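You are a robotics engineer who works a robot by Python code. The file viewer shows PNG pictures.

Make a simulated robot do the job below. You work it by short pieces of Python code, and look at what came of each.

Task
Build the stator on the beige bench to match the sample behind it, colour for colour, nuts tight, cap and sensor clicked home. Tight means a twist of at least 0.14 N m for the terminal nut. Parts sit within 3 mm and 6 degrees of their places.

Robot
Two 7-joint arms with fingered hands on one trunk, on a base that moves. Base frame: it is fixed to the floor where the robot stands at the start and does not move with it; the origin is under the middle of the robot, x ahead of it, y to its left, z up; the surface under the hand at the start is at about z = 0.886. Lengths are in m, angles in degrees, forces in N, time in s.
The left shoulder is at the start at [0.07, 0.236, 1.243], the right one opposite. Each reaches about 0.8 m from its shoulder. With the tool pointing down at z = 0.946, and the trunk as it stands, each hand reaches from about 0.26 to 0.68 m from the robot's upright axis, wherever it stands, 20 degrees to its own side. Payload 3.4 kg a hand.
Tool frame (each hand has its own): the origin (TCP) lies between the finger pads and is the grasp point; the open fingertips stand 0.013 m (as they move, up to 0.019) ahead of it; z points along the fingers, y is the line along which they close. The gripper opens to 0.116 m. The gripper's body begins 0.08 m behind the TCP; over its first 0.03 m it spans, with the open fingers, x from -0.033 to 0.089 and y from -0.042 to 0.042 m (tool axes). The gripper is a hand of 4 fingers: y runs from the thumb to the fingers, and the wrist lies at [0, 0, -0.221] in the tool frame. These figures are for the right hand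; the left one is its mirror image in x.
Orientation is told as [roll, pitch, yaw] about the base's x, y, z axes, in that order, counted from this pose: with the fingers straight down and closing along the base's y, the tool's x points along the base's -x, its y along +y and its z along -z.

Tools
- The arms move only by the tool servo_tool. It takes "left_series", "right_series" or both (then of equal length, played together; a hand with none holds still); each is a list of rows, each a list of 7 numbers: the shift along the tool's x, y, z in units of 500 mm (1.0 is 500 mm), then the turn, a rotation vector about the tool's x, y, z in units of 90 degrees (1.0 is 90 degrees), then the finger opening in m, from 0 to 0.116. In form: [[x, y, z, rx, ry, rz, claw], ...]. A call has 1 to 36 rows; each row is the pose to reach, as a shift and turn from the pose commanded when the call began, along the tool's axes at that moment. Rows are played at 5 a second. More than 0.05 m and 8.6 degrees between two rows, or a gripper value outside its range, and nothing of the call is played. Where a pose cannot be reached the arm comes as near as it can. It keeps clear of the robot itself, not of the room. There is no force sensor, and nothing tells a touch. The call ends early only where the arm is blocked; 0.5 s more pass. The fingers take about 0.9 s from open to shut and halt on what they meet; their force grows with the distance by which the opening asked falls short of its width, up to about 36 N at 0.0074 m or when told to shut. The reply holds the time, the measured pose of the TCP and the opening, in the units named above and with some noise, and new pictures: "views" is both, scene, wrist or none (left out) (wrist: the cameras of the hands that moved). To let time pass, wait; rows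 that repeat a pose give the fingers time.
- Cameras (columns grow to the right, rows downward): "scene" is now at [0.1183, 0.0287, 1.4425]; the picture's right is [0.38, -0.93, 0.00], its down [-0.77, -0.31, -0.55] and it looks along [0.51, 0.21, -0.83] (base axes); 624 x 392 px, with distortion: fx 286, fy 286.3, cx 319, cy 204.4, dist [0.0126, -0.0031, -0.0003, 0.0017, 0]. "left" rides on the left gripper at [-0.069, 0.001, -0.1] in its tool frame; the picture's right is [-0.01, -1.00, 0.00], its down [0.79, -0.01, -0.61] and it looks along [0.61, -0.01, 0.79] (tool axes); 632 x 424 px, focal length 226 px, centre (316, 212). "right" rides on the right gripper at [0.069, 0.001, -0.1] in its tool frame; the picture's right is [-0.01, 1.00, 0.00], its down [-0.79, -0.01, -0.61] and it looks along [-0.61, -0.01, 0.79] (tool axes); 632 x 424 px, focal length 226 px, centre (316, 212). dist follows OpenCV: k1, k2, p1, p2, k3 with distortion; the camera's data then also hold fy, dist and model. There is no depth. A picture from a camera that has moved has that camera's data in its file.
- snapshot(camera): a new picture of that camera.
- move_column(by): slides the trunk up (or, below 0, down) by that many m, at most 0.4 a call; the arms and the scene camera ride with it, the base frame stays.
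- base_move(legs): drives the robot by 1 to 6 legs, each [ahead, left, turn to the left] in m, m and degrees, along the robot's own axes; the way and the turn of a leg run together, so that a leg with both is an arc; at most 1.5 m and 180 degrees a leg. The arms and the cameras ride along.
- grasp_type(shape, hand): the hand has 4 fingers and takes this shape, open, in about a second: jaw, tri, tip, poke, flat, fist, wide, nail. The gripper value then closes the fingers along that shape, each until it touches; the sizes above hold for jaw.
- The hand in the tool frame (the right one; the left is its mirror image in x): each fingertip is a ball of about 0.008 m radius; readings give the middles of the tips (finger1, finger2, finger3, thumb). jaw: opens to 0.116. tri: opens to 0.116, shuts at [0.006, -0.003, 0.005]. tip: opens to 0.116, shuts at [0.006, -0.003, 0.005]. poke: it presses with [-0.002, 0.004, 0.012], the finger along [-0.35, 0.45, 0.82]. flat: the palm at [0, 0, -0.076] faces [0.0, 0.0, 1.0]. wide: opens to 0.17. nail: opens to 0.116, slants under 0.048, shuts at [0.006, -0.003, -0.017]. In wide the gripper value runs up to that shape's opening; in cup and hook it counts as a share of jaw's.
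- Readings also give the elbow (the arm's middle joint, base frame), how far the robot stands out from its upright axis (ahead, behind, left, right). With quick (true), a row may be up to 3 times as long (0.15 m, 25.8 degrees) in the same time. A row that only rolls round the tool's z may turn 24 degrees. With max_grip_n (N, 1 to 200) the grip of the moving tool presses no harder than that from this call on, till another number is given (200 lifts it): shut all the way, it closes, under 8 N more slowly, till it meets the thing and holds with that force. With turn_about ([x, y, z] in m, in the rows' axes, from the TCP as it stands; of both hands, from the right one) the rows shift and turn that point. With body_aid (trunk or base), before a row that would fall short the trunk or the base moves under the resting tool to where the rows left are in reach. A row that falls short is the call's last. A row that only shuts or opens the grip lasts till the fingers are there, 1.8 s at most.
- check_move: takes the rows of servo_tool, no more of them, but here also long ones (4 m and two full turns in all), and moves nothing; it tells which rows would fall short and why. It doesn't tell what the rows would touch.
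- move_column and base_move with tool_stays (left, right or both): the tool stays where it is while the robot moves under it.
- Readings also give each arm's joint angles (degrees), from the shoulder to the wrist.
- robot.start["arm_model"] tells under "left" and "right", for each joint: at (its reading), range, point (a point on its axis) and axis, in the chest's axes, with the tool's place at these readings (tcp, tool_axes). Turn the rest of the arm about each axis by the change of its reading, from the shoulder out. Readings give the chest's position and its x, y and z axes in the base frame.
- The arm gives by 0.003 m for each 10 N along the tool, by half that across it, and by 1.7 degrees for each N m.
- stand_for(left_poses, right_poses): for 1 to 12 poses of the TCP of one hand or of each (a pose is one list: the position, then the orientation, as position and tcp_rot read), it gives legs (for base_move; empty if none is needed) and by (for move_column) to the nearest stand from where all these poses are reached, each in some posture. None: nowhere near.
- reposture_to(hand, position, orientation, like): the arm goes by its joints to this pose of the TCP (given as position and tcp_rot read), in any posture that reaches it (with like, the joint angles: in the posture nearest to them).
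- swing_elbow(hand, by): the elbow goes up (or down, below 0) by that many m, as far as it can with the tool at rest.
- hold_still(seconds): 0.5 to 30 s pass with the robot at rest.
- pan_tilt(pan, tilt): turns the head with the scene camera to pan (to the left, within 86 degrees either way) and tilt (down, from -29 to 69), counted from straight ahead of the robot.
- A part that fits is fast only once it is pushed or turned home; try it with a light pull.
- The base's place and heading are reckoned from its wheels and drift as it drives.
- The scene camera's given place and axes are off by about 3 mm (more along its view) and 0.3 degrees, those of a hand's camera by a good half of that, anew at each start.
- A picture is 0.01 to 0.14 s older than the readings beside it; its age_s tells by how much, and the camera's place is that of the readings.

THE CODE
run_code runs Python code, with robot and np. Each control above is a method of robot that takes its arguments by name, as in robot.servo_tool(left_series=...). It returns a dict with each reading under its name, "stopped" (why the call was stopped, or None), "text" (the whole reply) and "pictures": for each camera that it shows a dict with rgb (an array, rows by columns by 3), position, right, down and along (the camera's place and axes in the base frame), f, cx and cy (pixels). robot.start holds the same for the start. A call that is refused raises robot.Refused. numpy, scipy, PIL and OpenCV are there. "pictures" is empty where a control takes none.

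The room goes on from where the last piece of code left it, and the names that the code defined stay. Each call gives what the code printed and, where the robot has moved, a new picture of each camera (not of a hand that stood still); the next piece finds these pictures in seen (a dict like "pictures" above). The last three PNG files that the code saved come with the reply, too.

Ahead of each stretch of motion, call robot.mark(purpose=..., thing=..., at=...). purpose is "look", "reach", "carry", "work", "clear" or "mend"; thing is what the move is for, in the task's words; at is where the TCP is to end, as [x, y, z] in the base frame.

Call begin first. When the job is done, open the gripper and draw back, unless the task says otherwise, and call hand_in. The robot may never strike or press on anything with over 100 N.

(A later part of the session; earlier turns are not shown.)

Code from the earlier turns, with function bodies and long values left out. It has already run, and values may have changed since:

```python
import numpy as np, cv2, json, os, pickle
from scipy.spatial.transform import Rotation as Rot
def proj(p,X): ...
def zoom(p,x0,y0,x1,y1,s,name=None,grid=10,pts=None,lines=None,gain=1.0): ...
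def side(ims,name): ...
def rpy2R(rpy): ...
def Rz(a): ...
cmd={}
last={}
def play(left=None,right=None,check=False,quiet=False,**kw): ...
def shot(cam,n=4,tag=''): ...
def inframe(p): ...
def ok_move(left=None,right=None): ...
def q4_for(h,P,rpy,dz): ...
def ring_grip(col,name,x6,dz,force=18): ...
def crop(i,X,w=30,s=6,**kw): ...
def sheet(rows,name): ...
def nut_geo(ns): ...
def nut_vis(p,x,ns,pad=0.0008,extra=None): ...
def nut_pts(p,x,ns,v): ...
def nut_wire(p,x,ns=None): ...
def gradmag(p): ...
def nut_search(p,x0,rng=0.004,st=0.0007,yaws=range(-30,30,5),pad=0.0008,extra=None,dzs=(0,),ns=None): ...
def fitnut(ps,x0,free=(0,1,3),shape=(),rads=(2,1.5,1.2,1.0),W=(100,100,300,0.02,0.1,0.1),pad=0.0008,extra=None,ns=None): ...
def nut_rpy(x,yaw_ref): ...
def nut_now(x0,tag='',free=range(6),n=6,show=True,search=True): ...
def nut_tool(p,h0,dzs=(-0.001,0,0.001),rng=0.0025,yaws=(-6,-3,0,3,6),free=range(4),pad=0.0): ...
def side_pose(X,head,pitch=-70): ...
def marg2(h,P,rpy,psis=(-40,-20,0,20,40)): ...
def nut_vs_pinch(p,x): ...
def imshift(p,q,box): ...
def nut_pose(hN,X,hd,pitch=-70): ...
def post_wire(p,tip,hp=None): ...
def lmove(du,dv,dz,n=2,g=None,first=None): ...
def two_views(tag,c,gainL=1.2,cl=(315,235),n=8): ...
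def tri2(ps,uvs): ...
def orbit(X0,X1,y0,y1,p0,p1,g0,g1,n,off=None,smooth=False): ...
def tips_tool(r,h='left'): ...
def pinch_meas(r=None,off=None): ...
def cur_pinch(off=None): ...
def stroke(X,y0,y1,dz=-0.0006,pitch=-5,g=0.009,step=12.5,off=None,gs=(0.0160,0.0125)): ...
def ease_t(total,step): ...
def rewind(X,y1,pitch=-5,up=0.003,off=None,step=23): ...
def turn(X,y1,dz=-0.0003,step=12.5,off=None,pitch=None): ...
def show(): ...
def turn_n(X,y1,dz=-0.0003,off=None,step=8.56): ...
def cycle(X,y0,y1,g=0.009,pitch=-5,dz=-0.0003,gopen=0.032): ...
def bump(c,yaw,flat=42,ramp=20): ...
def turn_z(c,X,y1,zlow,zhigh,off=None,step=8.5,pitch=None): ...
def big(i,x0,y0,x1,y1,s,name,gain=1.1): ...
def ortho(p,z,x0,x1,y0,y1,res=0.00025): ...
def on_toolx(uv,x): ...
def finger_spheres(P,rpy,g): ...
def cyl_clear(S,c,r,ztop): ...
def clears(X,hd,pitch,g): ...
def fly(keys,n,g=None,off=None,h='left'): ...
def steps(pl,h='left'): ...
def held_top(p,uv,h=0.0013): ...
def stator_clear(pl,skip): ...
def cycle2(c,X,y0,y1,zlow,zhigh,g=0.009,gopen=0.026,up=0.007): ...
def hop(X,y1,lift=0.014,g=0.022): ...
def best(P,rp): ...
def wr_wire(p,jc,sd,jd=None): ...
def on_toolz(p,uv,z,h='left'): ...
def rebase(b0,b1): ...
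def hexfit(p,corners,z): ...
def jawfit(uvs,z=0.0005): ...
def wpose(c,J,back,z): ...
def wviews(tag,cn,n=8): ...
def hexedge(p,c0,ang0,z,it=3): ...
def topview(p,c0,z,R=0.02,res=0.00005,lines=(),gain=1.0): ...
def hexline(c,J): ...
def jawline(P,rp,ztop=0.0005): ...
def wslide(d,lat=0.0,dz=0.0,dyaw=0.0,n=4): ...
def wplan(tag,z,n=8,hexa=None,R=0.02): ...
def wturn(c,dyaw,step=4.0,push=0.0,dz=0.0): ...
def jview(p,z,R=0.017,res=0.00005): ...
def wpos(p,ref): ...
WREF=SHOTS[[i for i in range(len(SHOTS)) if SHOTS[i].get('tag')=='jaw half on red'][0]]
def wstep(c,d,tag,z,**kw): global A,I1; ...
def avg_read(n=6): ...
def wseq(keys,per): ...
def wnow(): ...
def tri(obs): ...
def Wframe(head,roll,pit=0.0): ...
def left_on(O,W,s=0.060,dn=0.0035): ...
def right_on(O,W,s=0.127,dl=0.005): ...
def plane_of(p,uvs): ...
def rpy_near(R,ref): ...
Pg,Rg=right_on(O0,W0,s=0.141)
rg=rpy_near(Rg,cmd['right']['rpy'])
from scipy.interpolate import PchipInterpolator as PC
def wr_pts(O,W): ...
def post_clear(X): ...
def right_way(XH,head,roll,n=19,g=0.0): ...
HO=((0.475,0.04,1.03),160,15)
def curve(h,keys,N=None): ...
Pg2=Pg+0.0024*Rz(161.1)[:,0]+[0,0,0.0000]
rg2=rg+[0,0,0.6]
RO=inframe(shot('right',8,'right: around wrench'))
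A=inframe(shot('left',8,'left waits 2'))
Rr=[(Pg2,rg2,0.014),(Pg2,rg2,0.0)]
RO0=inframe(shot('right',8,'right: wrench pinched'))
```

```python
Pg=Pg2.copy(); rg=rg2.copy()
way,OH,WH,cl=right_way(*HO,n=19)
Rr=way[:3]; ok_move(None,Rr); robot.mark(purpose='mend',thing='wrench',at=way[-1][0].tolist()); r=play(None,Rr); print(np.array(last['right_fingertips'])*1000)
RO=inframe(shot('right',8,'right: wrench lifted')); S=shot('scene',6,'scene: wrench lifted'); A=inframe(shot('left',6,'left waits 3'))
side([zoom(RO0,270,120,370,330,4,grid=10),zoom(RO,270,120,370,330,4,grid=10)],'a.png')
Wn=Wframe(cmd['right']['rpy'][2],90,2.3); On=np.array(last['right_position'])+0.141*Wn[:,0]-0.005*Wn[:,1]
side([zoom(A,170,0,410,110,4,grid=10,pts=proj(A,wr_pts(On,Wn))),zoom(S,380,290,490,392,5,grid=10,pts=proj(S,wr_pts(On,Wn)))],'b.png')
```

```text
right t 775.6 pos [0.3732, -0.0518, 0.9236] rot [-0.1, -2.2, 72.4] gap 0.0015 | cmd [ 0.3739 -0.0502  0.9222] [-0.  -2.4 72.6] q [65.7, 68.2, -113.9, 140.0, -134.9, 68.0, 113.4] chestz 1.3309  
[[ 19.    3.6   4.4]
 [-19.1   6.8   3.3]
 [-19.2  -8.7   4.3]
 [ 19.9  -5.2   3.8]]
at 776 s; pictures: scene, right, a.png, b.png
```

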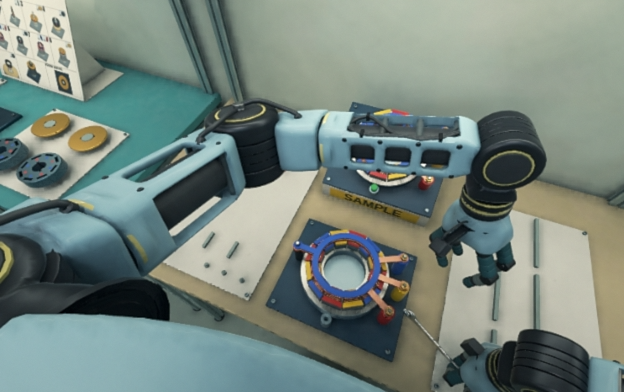

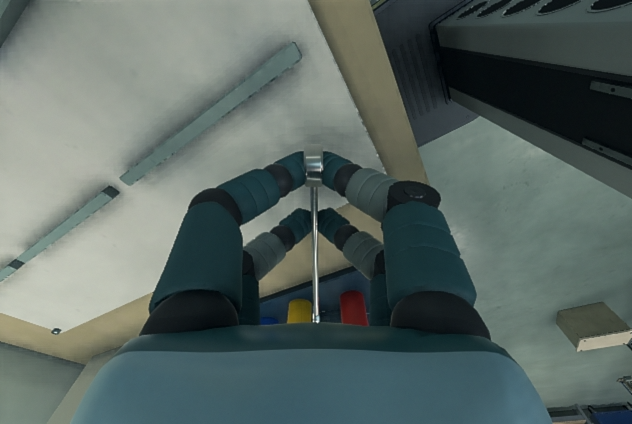

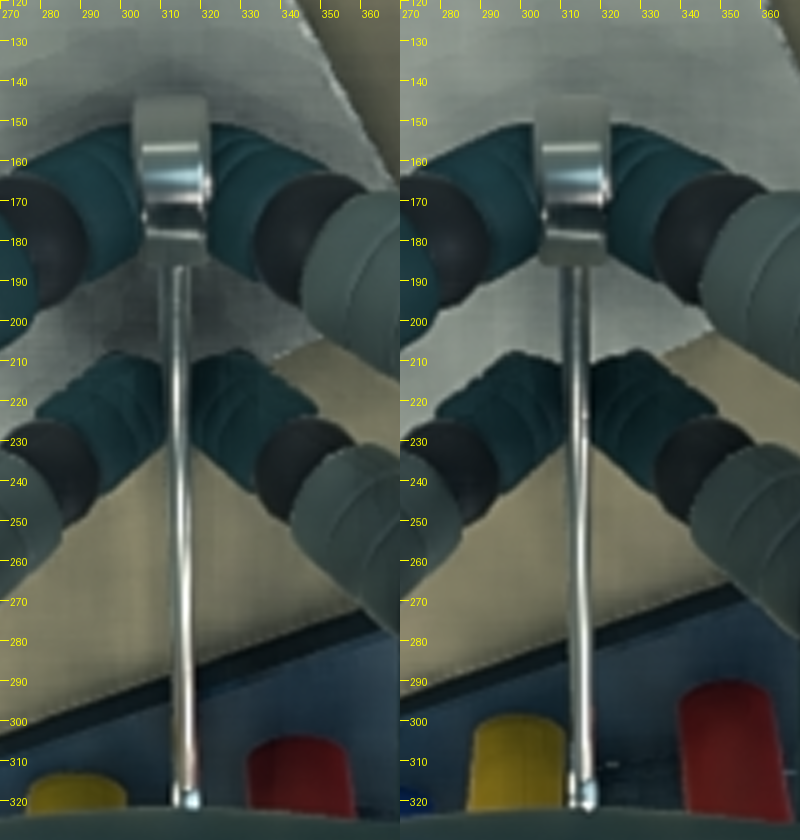

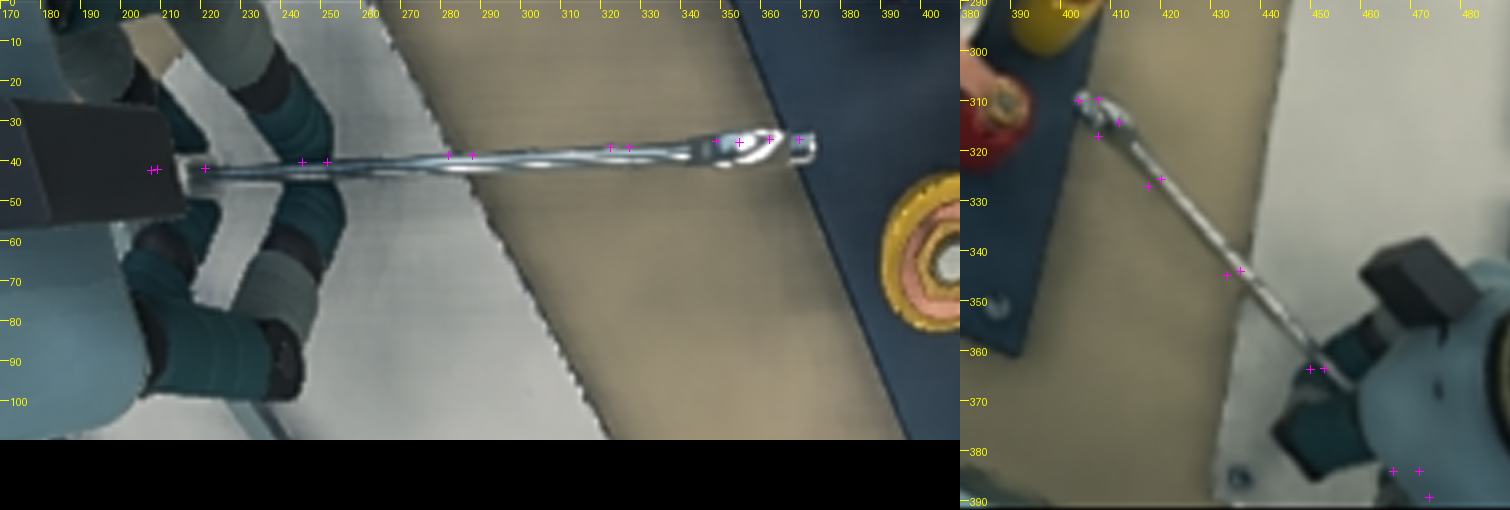

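```python
def right_rest(XH,head,roll,t0=3,n=19):
    WH=Wframe(head,roll); OH=np.array(XH)+0.06*WH[:,0]; PH,_=right_on(OH,WH,s=0.141)
    K=np.array([np.r_[Pg,71.1,90,2.5],np.r_[Pg+[0.002,-0.003,0.013],71.1,90,2.5],np.r_[0.395,-0.06,0.932,77,90,2],np.r_[0.47,-0.06,0.965,108,74,1],np.r_[0.525,-0.02,1.005,137,45,0],np.r_[PH,head,roll,0]])
    f=PC([0,2,4.3,9.2,14,18.5],K); out=[]; ref=cmd['right']['rpy']
    s=np.ones(n); s[0]=0.7; s[-1]=0.45; s[-2]=0.8; T=t0+(18.5-t0)*np.cumsum(s)/s.sum()
    for t in T:
        k=f(t); W=Wframe(*k[3:]); _,R=right_on(OH,W); ref=rpy_near(R,ref); out.append((k[:3],ref,0.0))
    return out
Rr=right_rest(*HO); print(steps(Rr,'right')); ok_move(None,Rr); r=play(None,Rr); print(np.array(last['right_fingertips'])*1000)
RO=inframe(shot('right',8,'right: hand-over')); S=shot('scene',6,'scene: hand-over'); A=inframe(shot('left',8,'left: hand-over'))
zoom(A,260,10,380,290,4,grid=10,pts=proj(A,wr_pts(OH,WH))).save('a.png')
```

```text
(np.float64(0.0158), np.float64(7.68))
right t 780.5 pos [0.5503, 0.0046, 1.0316] rot [-75.0, 0.1, 159.9] gap 0.0016 | cmd [0.5495 0.0078 1.0313] [-75.   0. 160.] q [18.5, 80.4, -61.5, 113.9, -163.8, -23.6, 36.6] chestz 1.3318  
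[[ 18.8   4.    2.9]
 [-19.3   5.7   4.1]
 [-19.2  -8.7   4.3]
 [ 19.9  -5.2   3.8]]
at 780 s; pictures: scene, right, a.png
```

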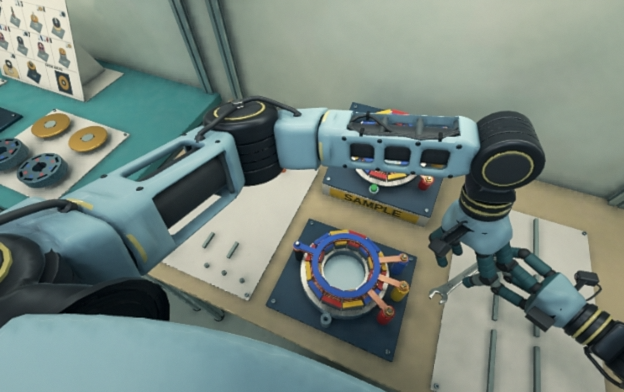

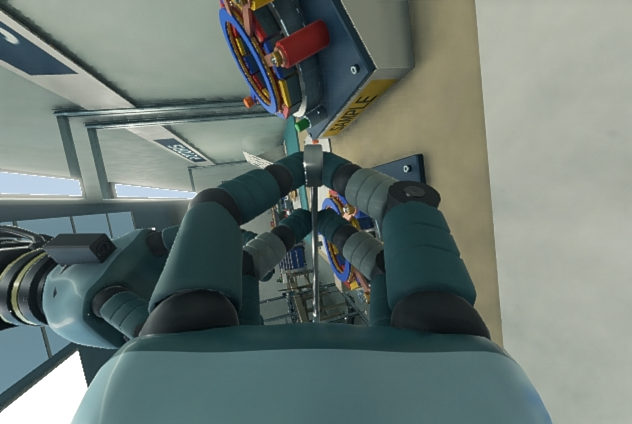

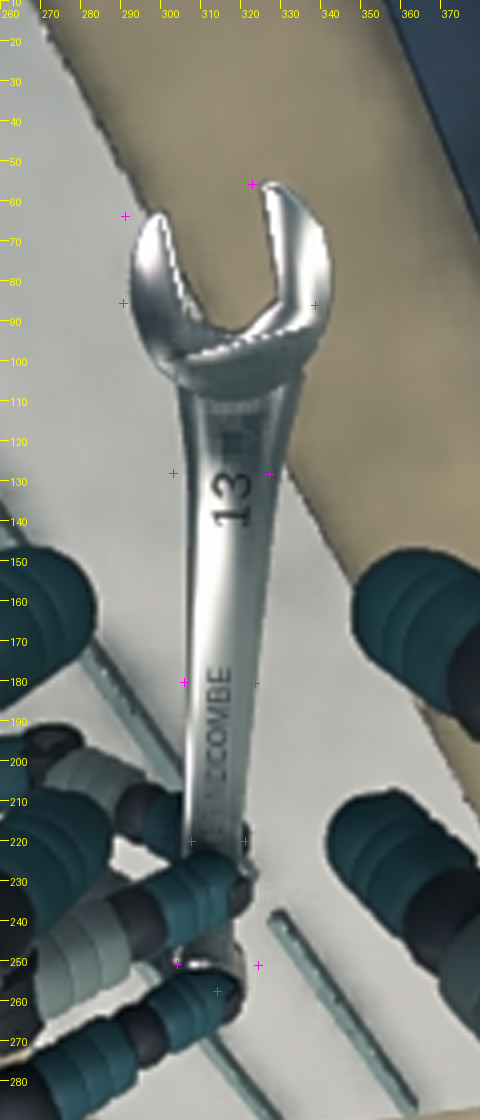

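```python
side([zoom(WREF,262,45,360,150,7,grid=5),zoom(A,280,40,360,150,7,grid=5)],'a.png')
side([zoom(WREF,290,140,345,315,5,grid=5),zoom(A,290,110,345,270,5,grid=5)],'b.png')
Pl_=np.array(last['left_position']); Rl_=rpy2R(np.array(last['left_tcp_rot'])); Pr_=np.array(last['right_position']); Rr_=rpy2R(np.array(last['right_tcp_rot']))
tp=np.array(last['right_fingertips']); X=(Pr_+tp@Rr_.T-Pl_)@Rl_; print(X.round(4), 'pair centres',((X[0]+X[3])/2).round(4),((X[1]+X[2])/2).round(4))
print(last['left_position'],last['left_tcp_rot'],np.array(last['left_fingertips'])*1000)
```

```text
[[0.102  0.0032 0.0572]
 [0.0639 0.0021 0.059 ]
 [0.064  0.0019 0.0446]
 [0.1031 0.0023 0.048 ]] pair centres [0.1026 0.0028 0.0526] [0.064  0.002  0.0518]
[0.4791, 0.052, 1.0814] [15.0, 0.0, 159.7] [[-18.6  23.1   5.6]
 [ 19.2  23.9   5. ]
 [ 19.4 -22.8   3.8]
 [-19.3 -23.9   5.8]]
at 780 s; pictures: a.png, b.png
```

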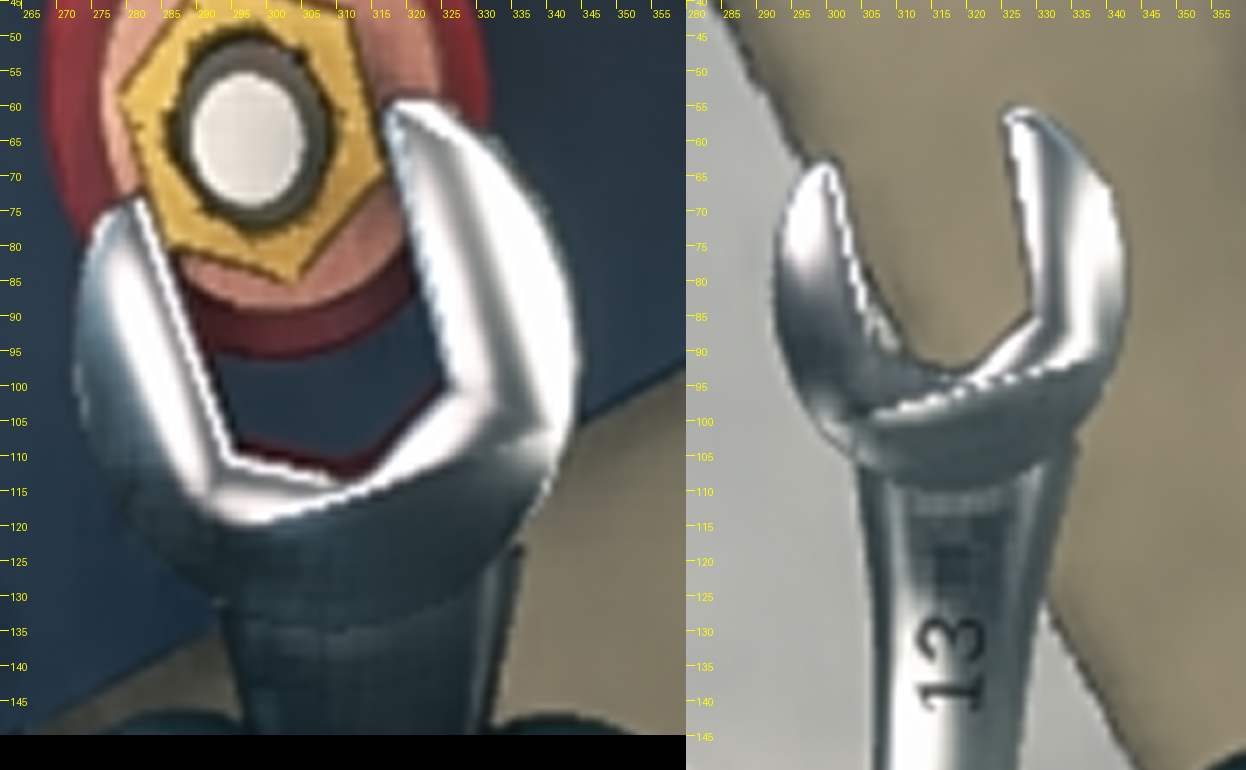

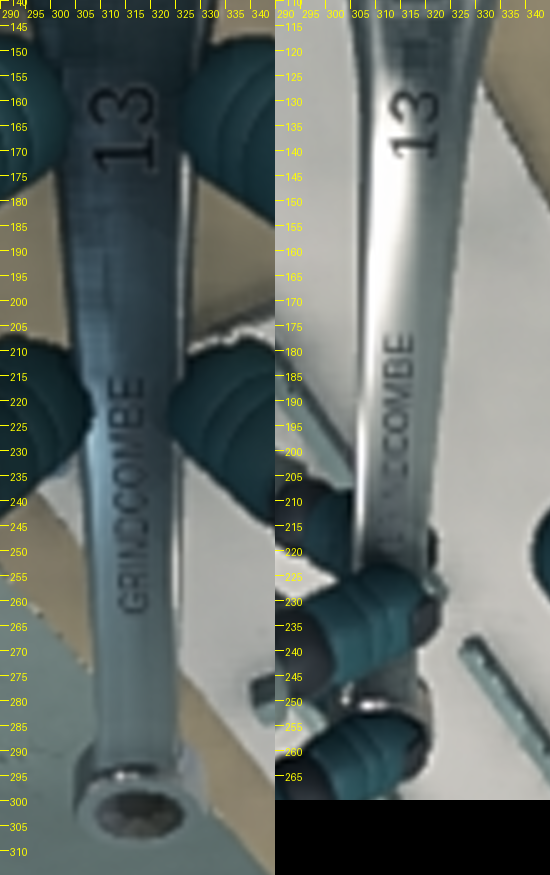

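```python
fr=[(280,73),(318,59.3),(272.3,97),(344.5,97),(315,166),(306.5,230),(326.5,230),(309,285),(325,285)]
fa=[(300.3,62.3),(326.5,55.5),(292.3,83),(342.8,82),(317.8,135),(306.3,180),(323,180),(305.7,215),(320.3,215)]
def feat(f,z):
    X=np.array([on_toolz(None,uv,z) for uv in f])*1000
    c1=(X[5]+X[6])/2;c2=(X[7]+X[8])/2;h=(X[2]+X[3])/2
    print('z',z,'tips',X[0,:2].round(1),X[1,:2].round(1),'head w',(X[2,1]-X[3,1]).round(2),'c',h[:2].round(1),'13',X[4,:2].round(1),'shank',c1[:2].round(1),c2[:2].round(1),'w',(X[5,1]-X[6,1]).round(1),(X[7,1]-X[8,1]).round(1),'tip-13',np.linalg.norm(X[1]-X[4]).round(1))
feat(fr,0.0005)
for z in (0.047,0.050,0.053): feat(fa,z)
```

```text
z 0.0005 tips [-57.3  13.7] [-61.8  -0.7] head w 29.25 c [-49.1   3. ] 13 [-18.6   0.1] shank [23.4 -1.1] [79.1 -2.1] w 12.0 12.0 tip-13 43.2
z 0.047 tips [-57.4   8.5] [-60.6  -5.7] head w 28.86 c [-47.9  -1. ] 13 [-17.9  -1.6] shank [15.6  0.3] [48.8  1.5] w 12.4 12.2 tip-13 42.9
z 0.05 tips [-57.2   8.7] [-60.5  -5.8] head w 29.45 c [-47.5  -1. ] 13 [-16.9  -1.6] shank [17.3  0.3] [51.2  1.5] w 12.7 12.4 tip-13 43.8
z 0.053 tips [-57.    8.9] [-60.3  -5.9] head w 30.04 c [-47.1  -1.1] 13 [-15.8  -1.7] shank [19.   0.3] [53.6  1.5] w 12.9 12.7 tip-13 44.7
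at 780 s; pictures: none, as the robot has not moved
```

```python
cc=cmd['left']; R0_=rpy2R(cc['rpy']); R1_=R0_@Rot.from_rotvec(np.radians([0,-0.7,3.8])).as_matrix(); P1=cc['P']+R0_@[0.0008,-0.0003,0.0472]; rp1=rpy_near(R1_,cc['rpy'])
L=curve('left',[(2.5,cc['P']+R0_@[0.0008,-0.0003,0.026],rp1,0.030),(5.5,P1,rp1,0.030)])
ok_move(L); robot.mark(purpose='mend',thing='wrench',at=P1.tolist()); r=play(L)
RO=inframe(shot('right',8,'right: hand-over 2')); A=inframe(shot('left',8,'left: hand-over 2'))
side([zoom(WREF,262,45,360,315,3,grid=10),zoom(A,262,45,360,315,3,grid=10)],'a.png')
Pl_=np.array(last['left_position']); Rl_=rpy2R(np.array(last['left_tcp_rot'])); Pr_=np.array(last['right_position']); Rr_=rpy2R(np.array(last['right_tcp_rot']))
tp=np.array(last['right_fingertips']); X=(Pr_+tp@Rr_.T-Pl_)@Rl_; print('pair centres',((X[0]+X[3])/2).round(4),((X[1]+X[2])/2).round(4))
TL=Pl_+np.array(last['left_fingertips'])@Rl_.T
zoom(RO,270,230,350,330,10,grid=5,gain=1.4,pts=proj(RO,TL)).save('b.png'); print(np.array(last['left_fingertips'])*1000)
```

```text
left t 782.2 pos [0.4753, 0.0414, 1.0366] rot [14.6, 0.2, 156.2] gap 0.0309 | cmd [0.4764 0.0415 1.036 ] [  15.     0.3 -203.9] q [70.3, 0.3, -83.9, 84.2, 79.9, -83.1, -45.3] chestz 1.3319  
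pair centres [ 0.1021 -0.0028  0.005 ] [ 0.0635 -0.0013  0.0046]
[[-18.6  23.1   5.6]
 [ 19.2  23.9   5. ]
 [ 19.4 -22.8   3.8]
 [-19.3 -23.9   5.8]]
at 782 s; pictures: scene, left, a.png, b.png
```

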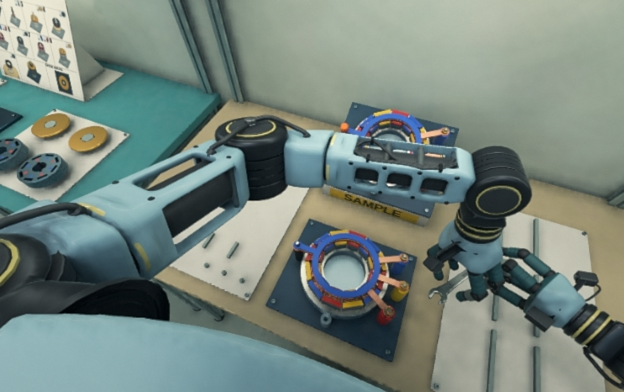

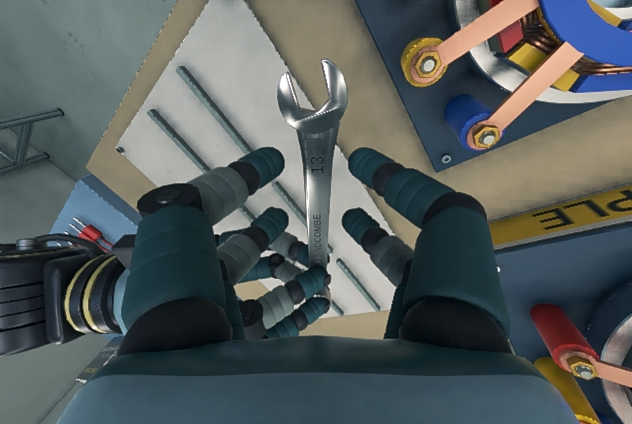

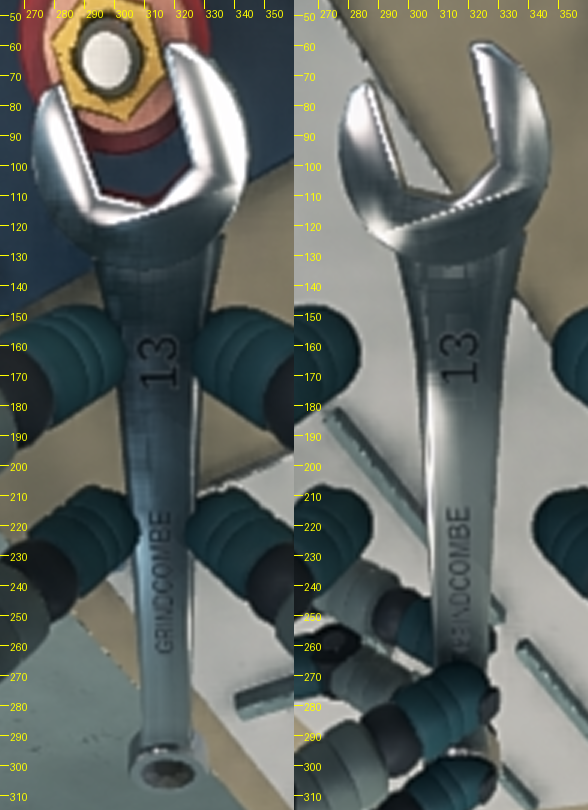

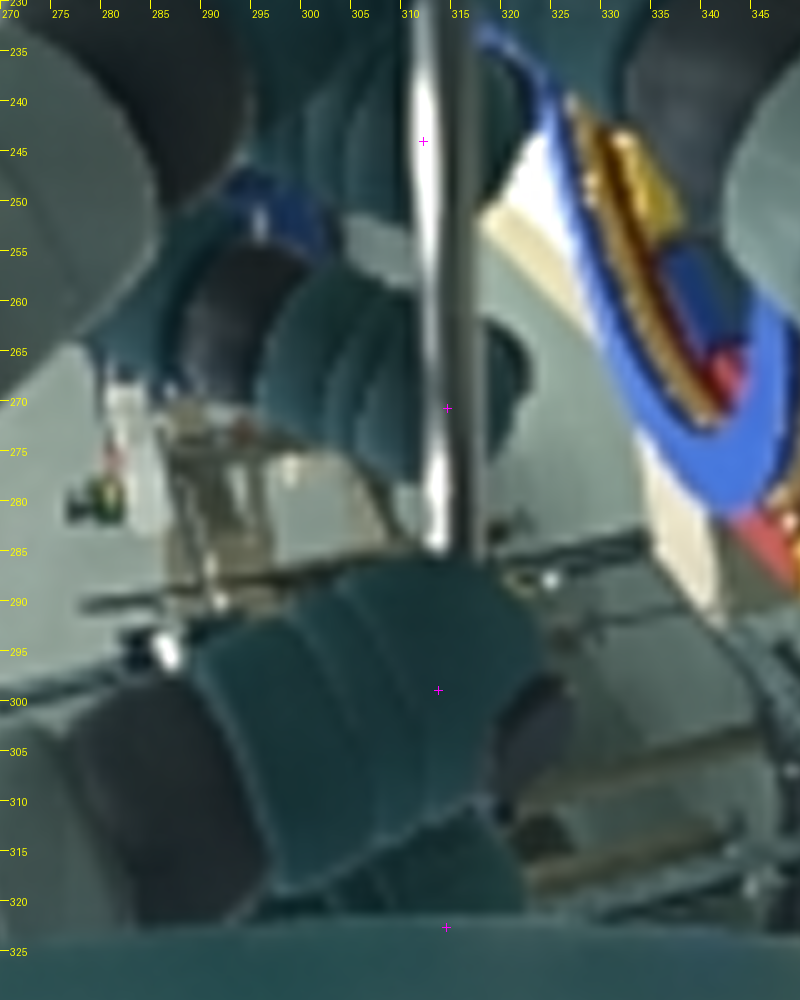

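```python
cc=cmd['left']; R0_=rpy2R(cc['rpy']); P1=cc['P']+R0_@[0.0,-0.0007,0.0021]; rp1=cc['rpy'].copy()
L=[(P1,rp1,0.026),(P1,rp1,0.018),(P1,rp1,0.0)]
ok_move(L); r=play(L,max_grip_n=14)
RO=inframe(shot('right',8,'right: hand-over 3')); A=inframe(shot('left',8,'left: hand-over 3'))
side([zoom(WREF,262,45,360,315,3,grid=10),zoom(A,262,45,360,315,3,grid=10)],'a.png')
Pl_=np.array(last['left_position']); Rl_=rpy2R(np.array(last['left_tcp_rot'])); Pr_=np.array(last['right_position']); Rr_=rpy2R(np.array(last['right_tcp_rot']))
tp=np.array(last['right_fingertips']); X=(Pr_+tp@Rr_.T-Pl_)@Rl_; print('pair centres',((X[0]+X[3])/2).round(4),((X[1]+X[2])/2).round(4))
TL=Pl_+np.array(last['left_fingertips'])@Rl_.T
zoom(RO,270,230,350,330,10,grid=5,gain=1.4,pts=proj(RO,TL)).save('b.png'); print(np.array(last['left_fingertips'])*1000)
```

```text
left t 783.7 pos [0.4746, 0.0421, 1.0351] rot [14.6, 0.3, 156.4] gap 0.0178 | cmd [0.4765 0.0416 1.0338] [  15.     0.3 -203.9] q [70.1, 0.4, -84.0, 84.0, 79.7, -82.9, -45.4] chestz 1.3319  
pair centres [ 0.1031 -0.0018  0.004 ] [ 0.0649 -0.0004  0.0048]
[[-19.3  13.5   2.8]
 [ 19.3  12.    1.5]
 [ 20.1 -12.2   3.2]
 [-19.  -12.1   3.3]]
at 784 s; pictures: scene, left, a.png, b.png
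```

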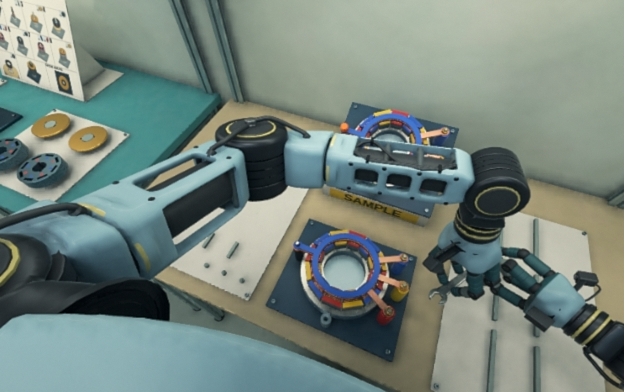

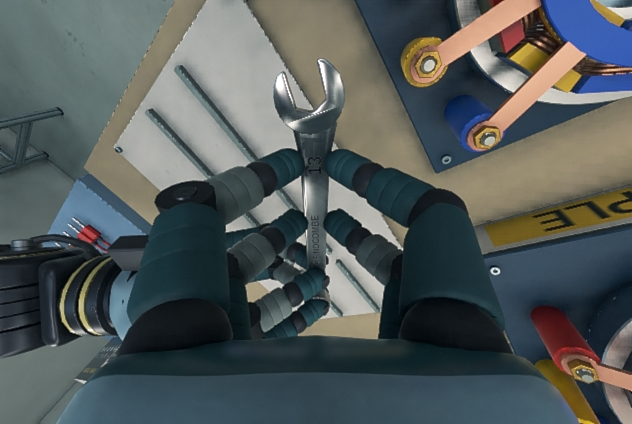

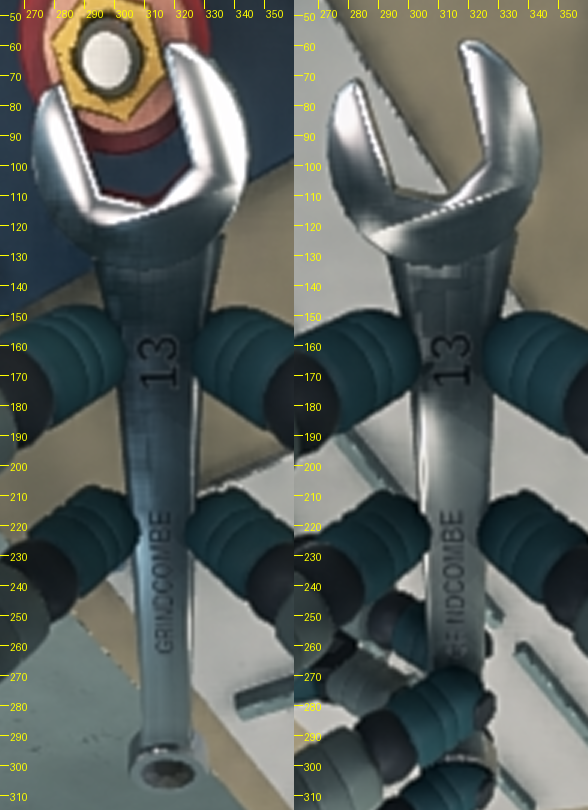

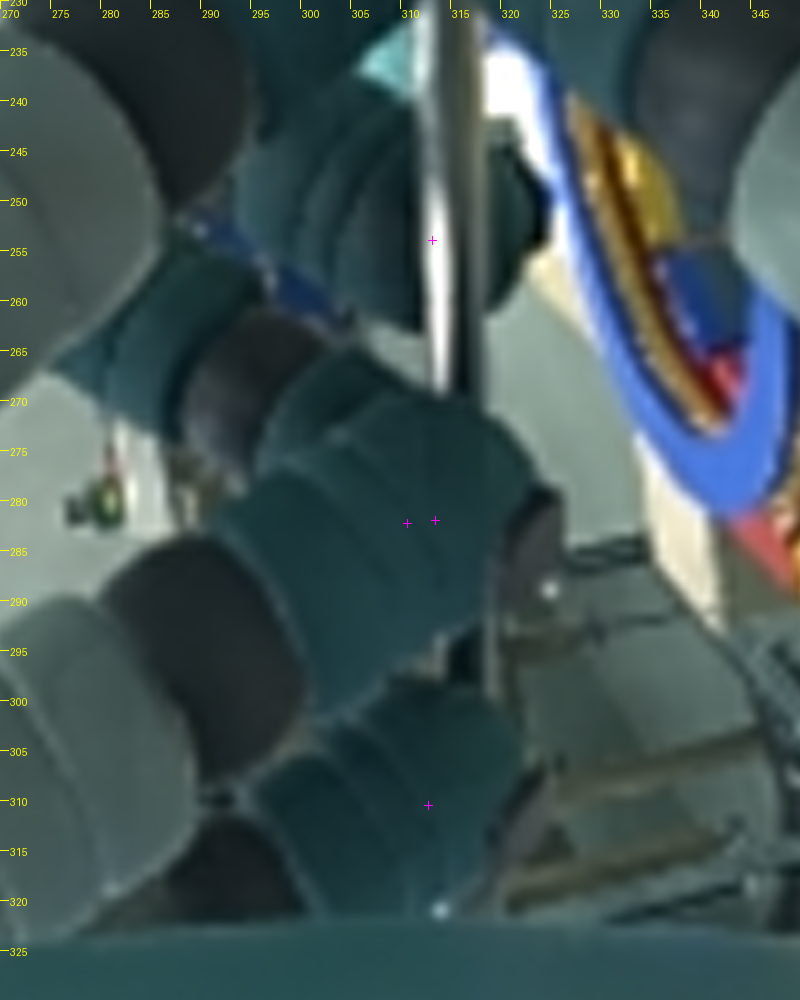

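```python
r=robot.hold_still(seconds=0.6); last.update(r); print(last['left_finger_gap'],last['left_position'],last['left_tcp_rot'])
def handover_view(tag):
    global RO,A
    RO=inframe(shot('right',8,'right: '+tag)); A=inframe(shot('left',8,'left: '+tag))
    side([zoom(WREF,262,45,360,315,3,grid=10),zoom(A,262,45,360,315,3,grid=10)],'a.png')
    Pl_=np.array(last['left_position']); Rl_=rpy2R(np.array(last['left_tcp_rot'])); Pr_=np.array(last['right_position']); Rr_=rpy2R(np.array(last['right_tcp_rot']))
    tp=np.array(last['right_fingertips']); X=(Pr_+tp@Rr_.T-Pl_)@Rl_; print('pair centres',((X[0]+X[3])/2).round(4),((X[1]+X[2])/2).round(4))
    TL=Pl_+np.array(last['left_fingertips'])@Rl_.T
    zoom(RO,270,230,350,330,10,grid=5,gain=1.7,pts=proj(RO,TL)).save('b.png'); print(np.array(last['left_fingertips'])*1000)
handover_view('hand-over 4')
```

```text
0.0178 [0.4746, 0.0421, 1.0352] [14.6, 0.3, 156.4]
pair centres [ 0.1031 -0.0019  0.004 ] [ 0.0649 -0.0004  0.0049]
[[-19.3  13.5   2.8]
 [ 19.3  12.    1.5]
 [ 20.1 -12.2   3.2]
 [-19.  -12.1   3.3]]
at 784 s; pictures: scene, a.png, b.png
```

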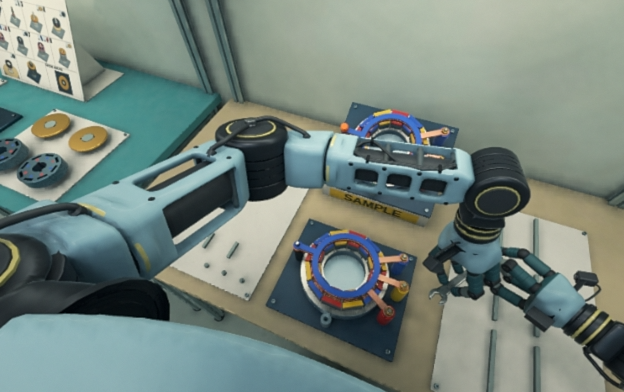

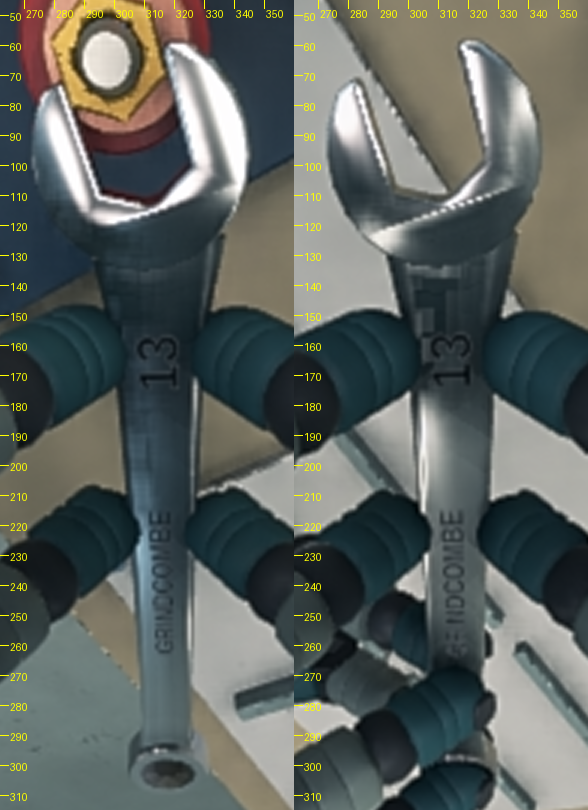

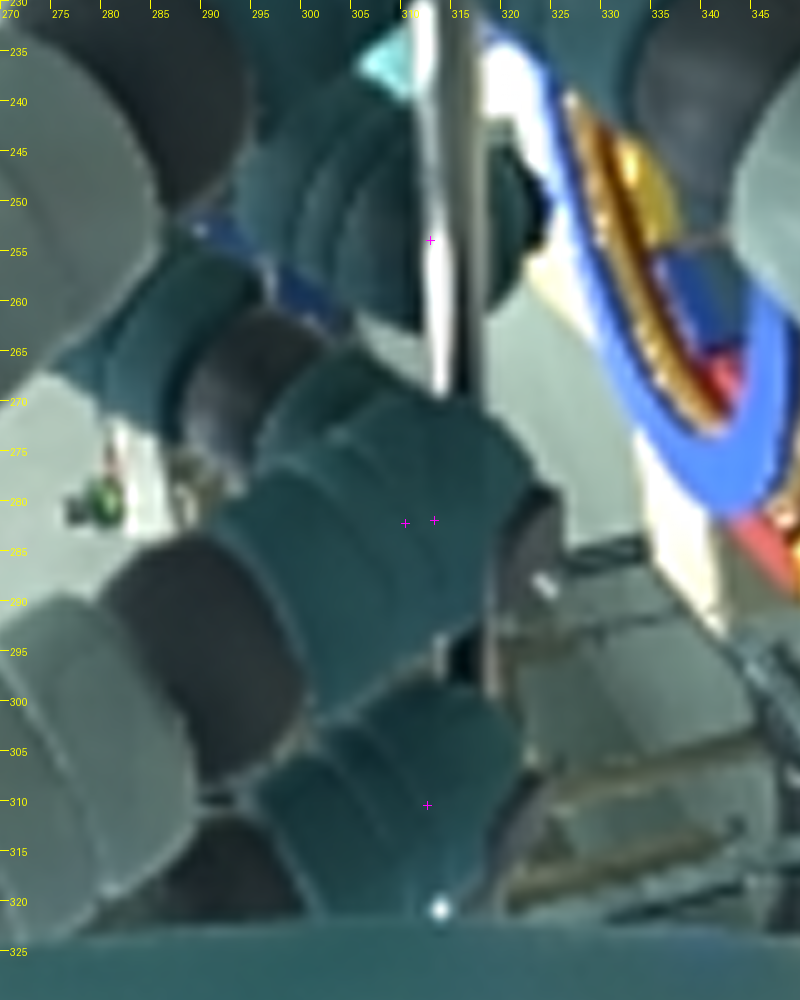

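```python
cc=cmd['left']; R0_=rpy2R(cc['rpy']); P1=cc['P']+R0_@[0.0,0.0,0.0018]; rp1=cc['rpy'].copy()
L=[(cc['P'],rp1,0.028),(P1,rp1,0.028),(P1,rp1,0.028)]
ok_move(L); r=play(L); print(np.array(last['left_fingertips'])*1000)
L=[(P1,rp1,0.0)]; r=play(L,max_grip_n=14)
handover_view('hand-over 5')
```

```text
left t 785.9 pos [0.4761, 0.0414, 1.0332] rot [14.6, 0.3, 156.4] gap 0.0279 | cmd [0.4763 0.0412 1.0321] [  15.     0.3 -203.9] q [69.9, 0.1, -84.2, 83.6, 79.5, -82.6, -45.6] chestz 1.3319  
[[-19.4  21.7   3. ]
 [ 18.8  21.9   5.2]
 [ 18.8 -22.1   4.9]
 [-18.9 -20.7   4.6]]
left t 787.4 pos [0.4759, 0.0407, 1.031] rot [14.6, 0.2, 156.4] gap 0.0094 | cmd [0.4763 0.0412 1.0321] [  15.     0.3 -203.9] q [69.8, 0.0, -84.3, 83.4, 79.5, -82.5, -45.6] chestz 1.3319  
pair centres [ 0.1007 -0.0028 -0.0012] [ 0.0631 -0.0004 -0.0039]
[[-20.1   4.8   1.5]
 [ 19.2   5.3   1.9]
 [ 19.1  -7.    2.5]
 [-19.2  -5.8   0.7]]
at 787 s; pictures: scene, left, a.png, b.png
```

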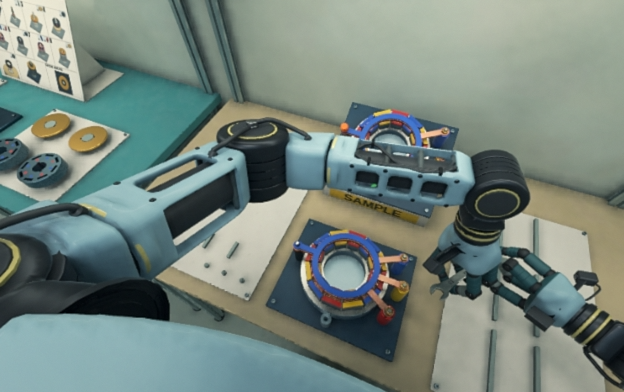

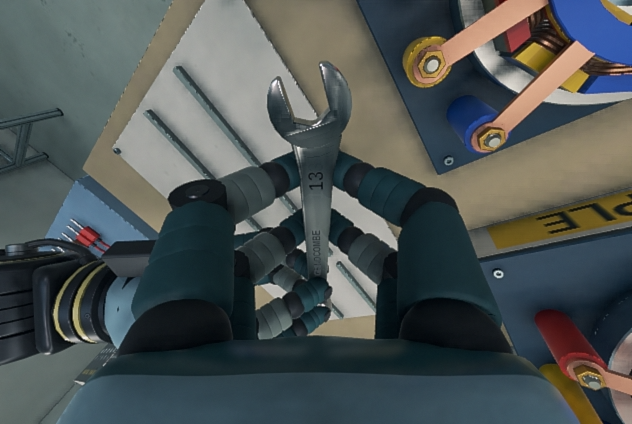

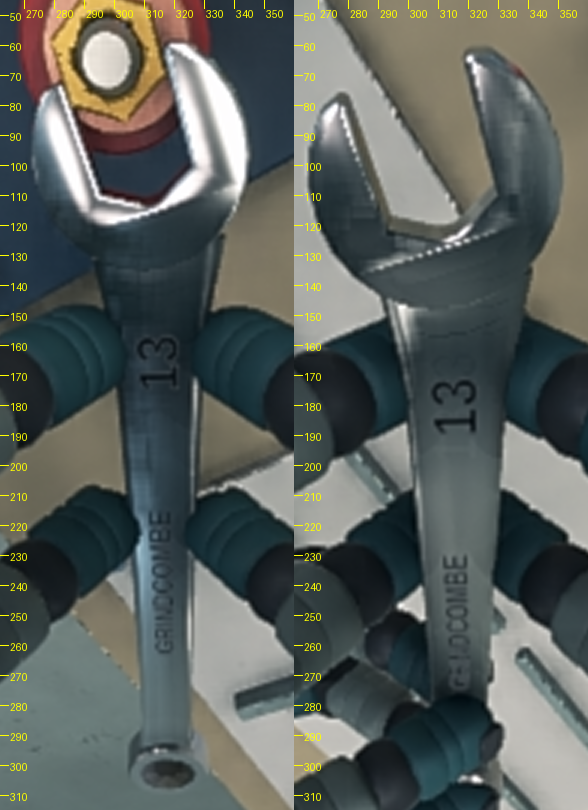

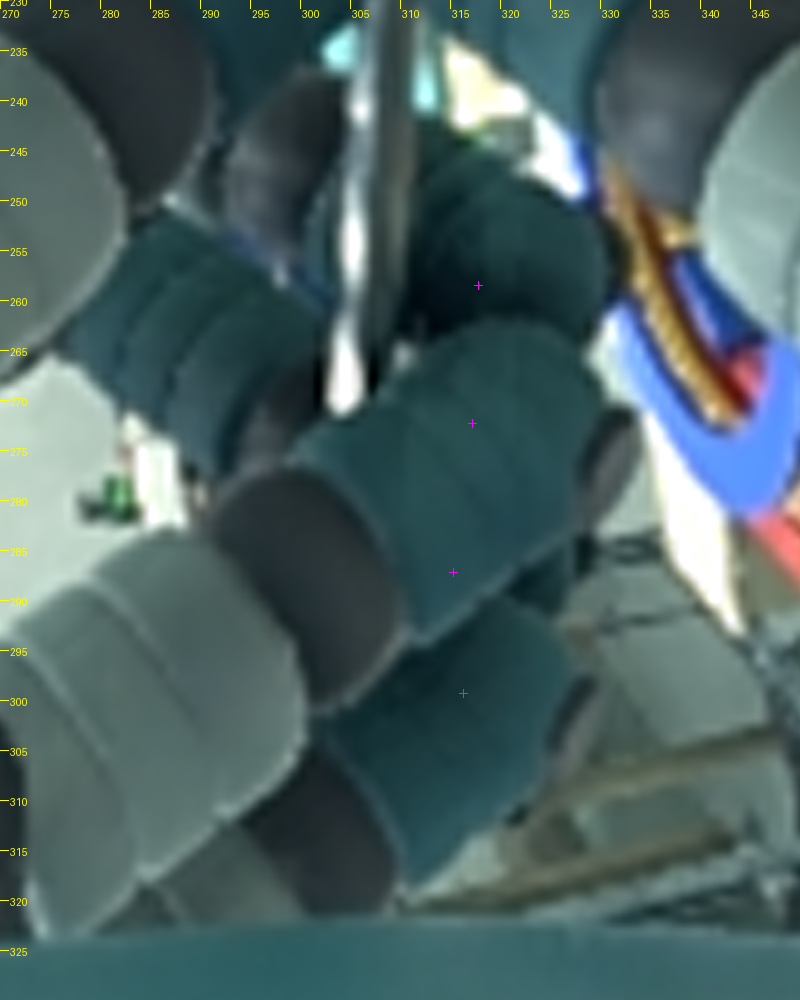

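```python
cc=cmd['left']; R0_=rpy2R(cc['rpy']); P1=cc['P']+R0_@[0.0,0.0,-0.0012]; rp1=cc['rpy'].copy()
L=[(cc['P'],rp1,0.014),(P1,rp1,0.022),(P1,rp1,0.022),(P1,rp1,0.022)]
ok_move(L); r=play(L)
handover_view('hand-over 6'); print(np.array(last['right_fingertips'])*1000,last['right_finger_gap'])
```

```text
left t 789.0 pos [0.4761, 0.0411, 1.0335] rot [14.6, 0.3, 156.4] gap 0.0223 | cmd [0.4764 0.0415 1.0332] [  15.     0.3 -203.9] q [70.1, 0.2, -84.0, 83.8, 79.6, -82.8, -45.6] chestz 1.3319  
pair centres [ 0.1011 -0.0027  0.0005] [ 0.0628 -0.0006  0.0005]
[[-19.   20.1   4.7]
 [ 19.   19.1   4.1]
 [ 18.9 -18.5   4.7]
 [-18.5 -18.9   4.6]]
[[ 19.4   4.    3.5]
 [-19.    5.5   3.3]
 [-19.   -8.7   4.4]
 [ 19.3  -6.4   4.1]] 0.0011
at 789 s; pictures: scene, left, a.png, b.png
```

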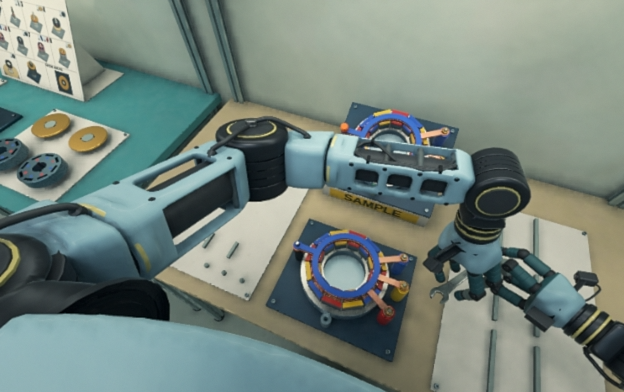

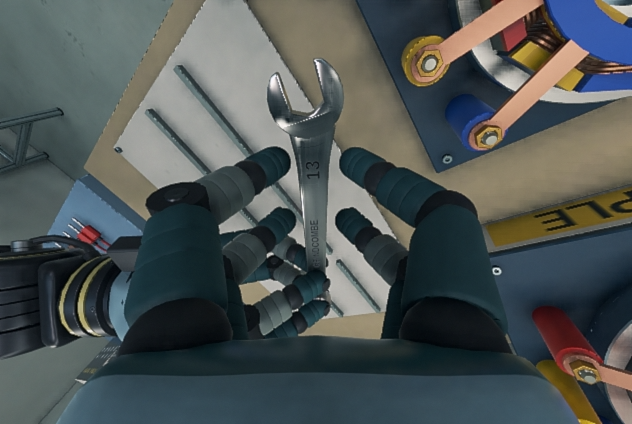

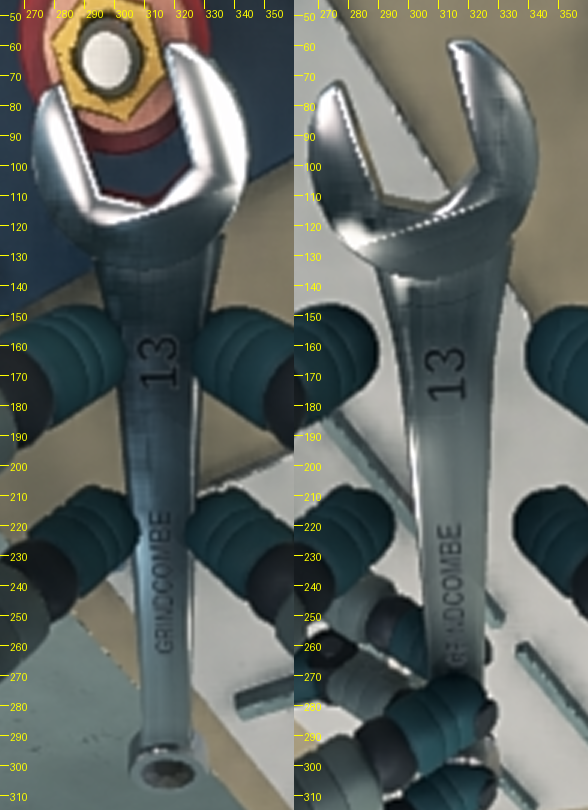

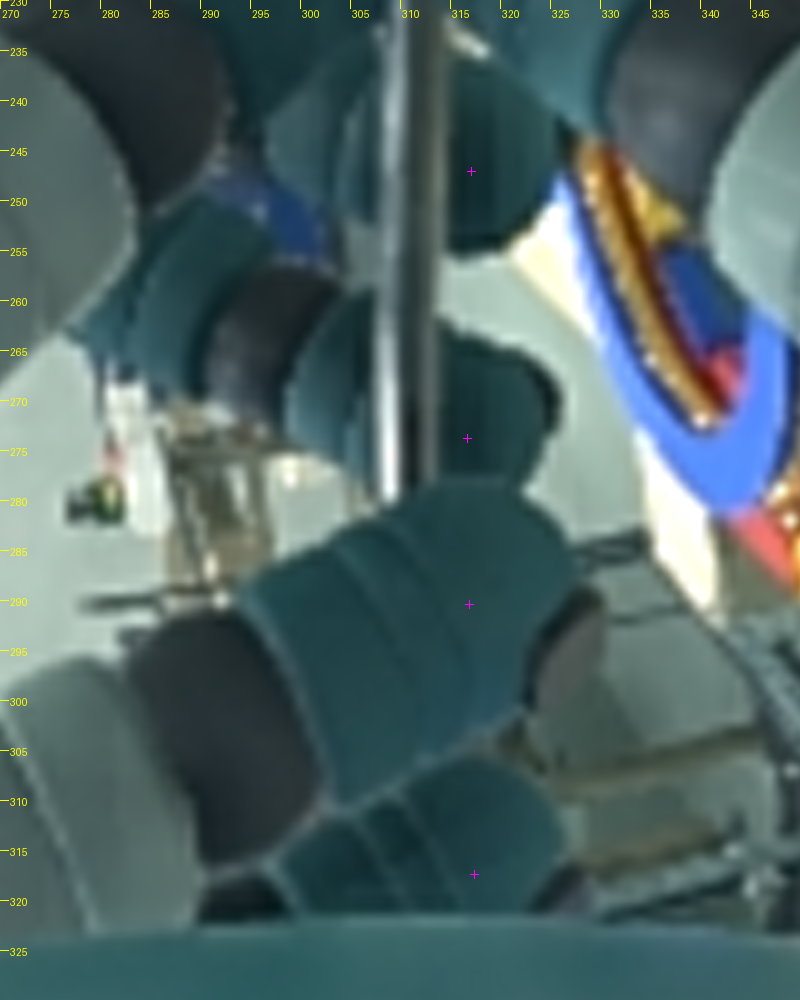

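```python
cc=cmd['left']; R0_=rpy2R(cc['rpy']); R1_=R0_@Rot.from_rotvec(np.radians([0,-1.0,-0.7])).as_matrix(); P1=cc['P']+R0_@[0.0,0.0004,-0.0048]; rp1=rpy_near(R1_,cc['rpy'])
L=[((P1+cc['P'])/2,rp1,0.022),(P1,rp1,0.022),(P1,rp1,0.018)]
ok_move(L); r=play(L)
handover_view('hand-over 7')
```

```text
left t 790.6 pos [0.4772, 0.0414, 1.0384] rot [14.8, -0.7, 156.4] gap 0.0162 | cmd [0.4767 0.0423 1.038 ] [  15.    -0.8 -203.4] q [70.4, -0.2, -83.4, 82.9, 80.7, -83.9, -46.0] chestz 1.3319  
pair centres [ 0.1001 -0.003   0.0036] [ 0.0618 -0.0012  0.0043]
[[-19.4  16.1   4.8]
 [ 18.8  15.7   4.6]
 [ 18.8 -16.2   5.7]
 [-18.4 -16.5   5.5]]
at 791 s; pictures: scene, left, a.png, b.png
```

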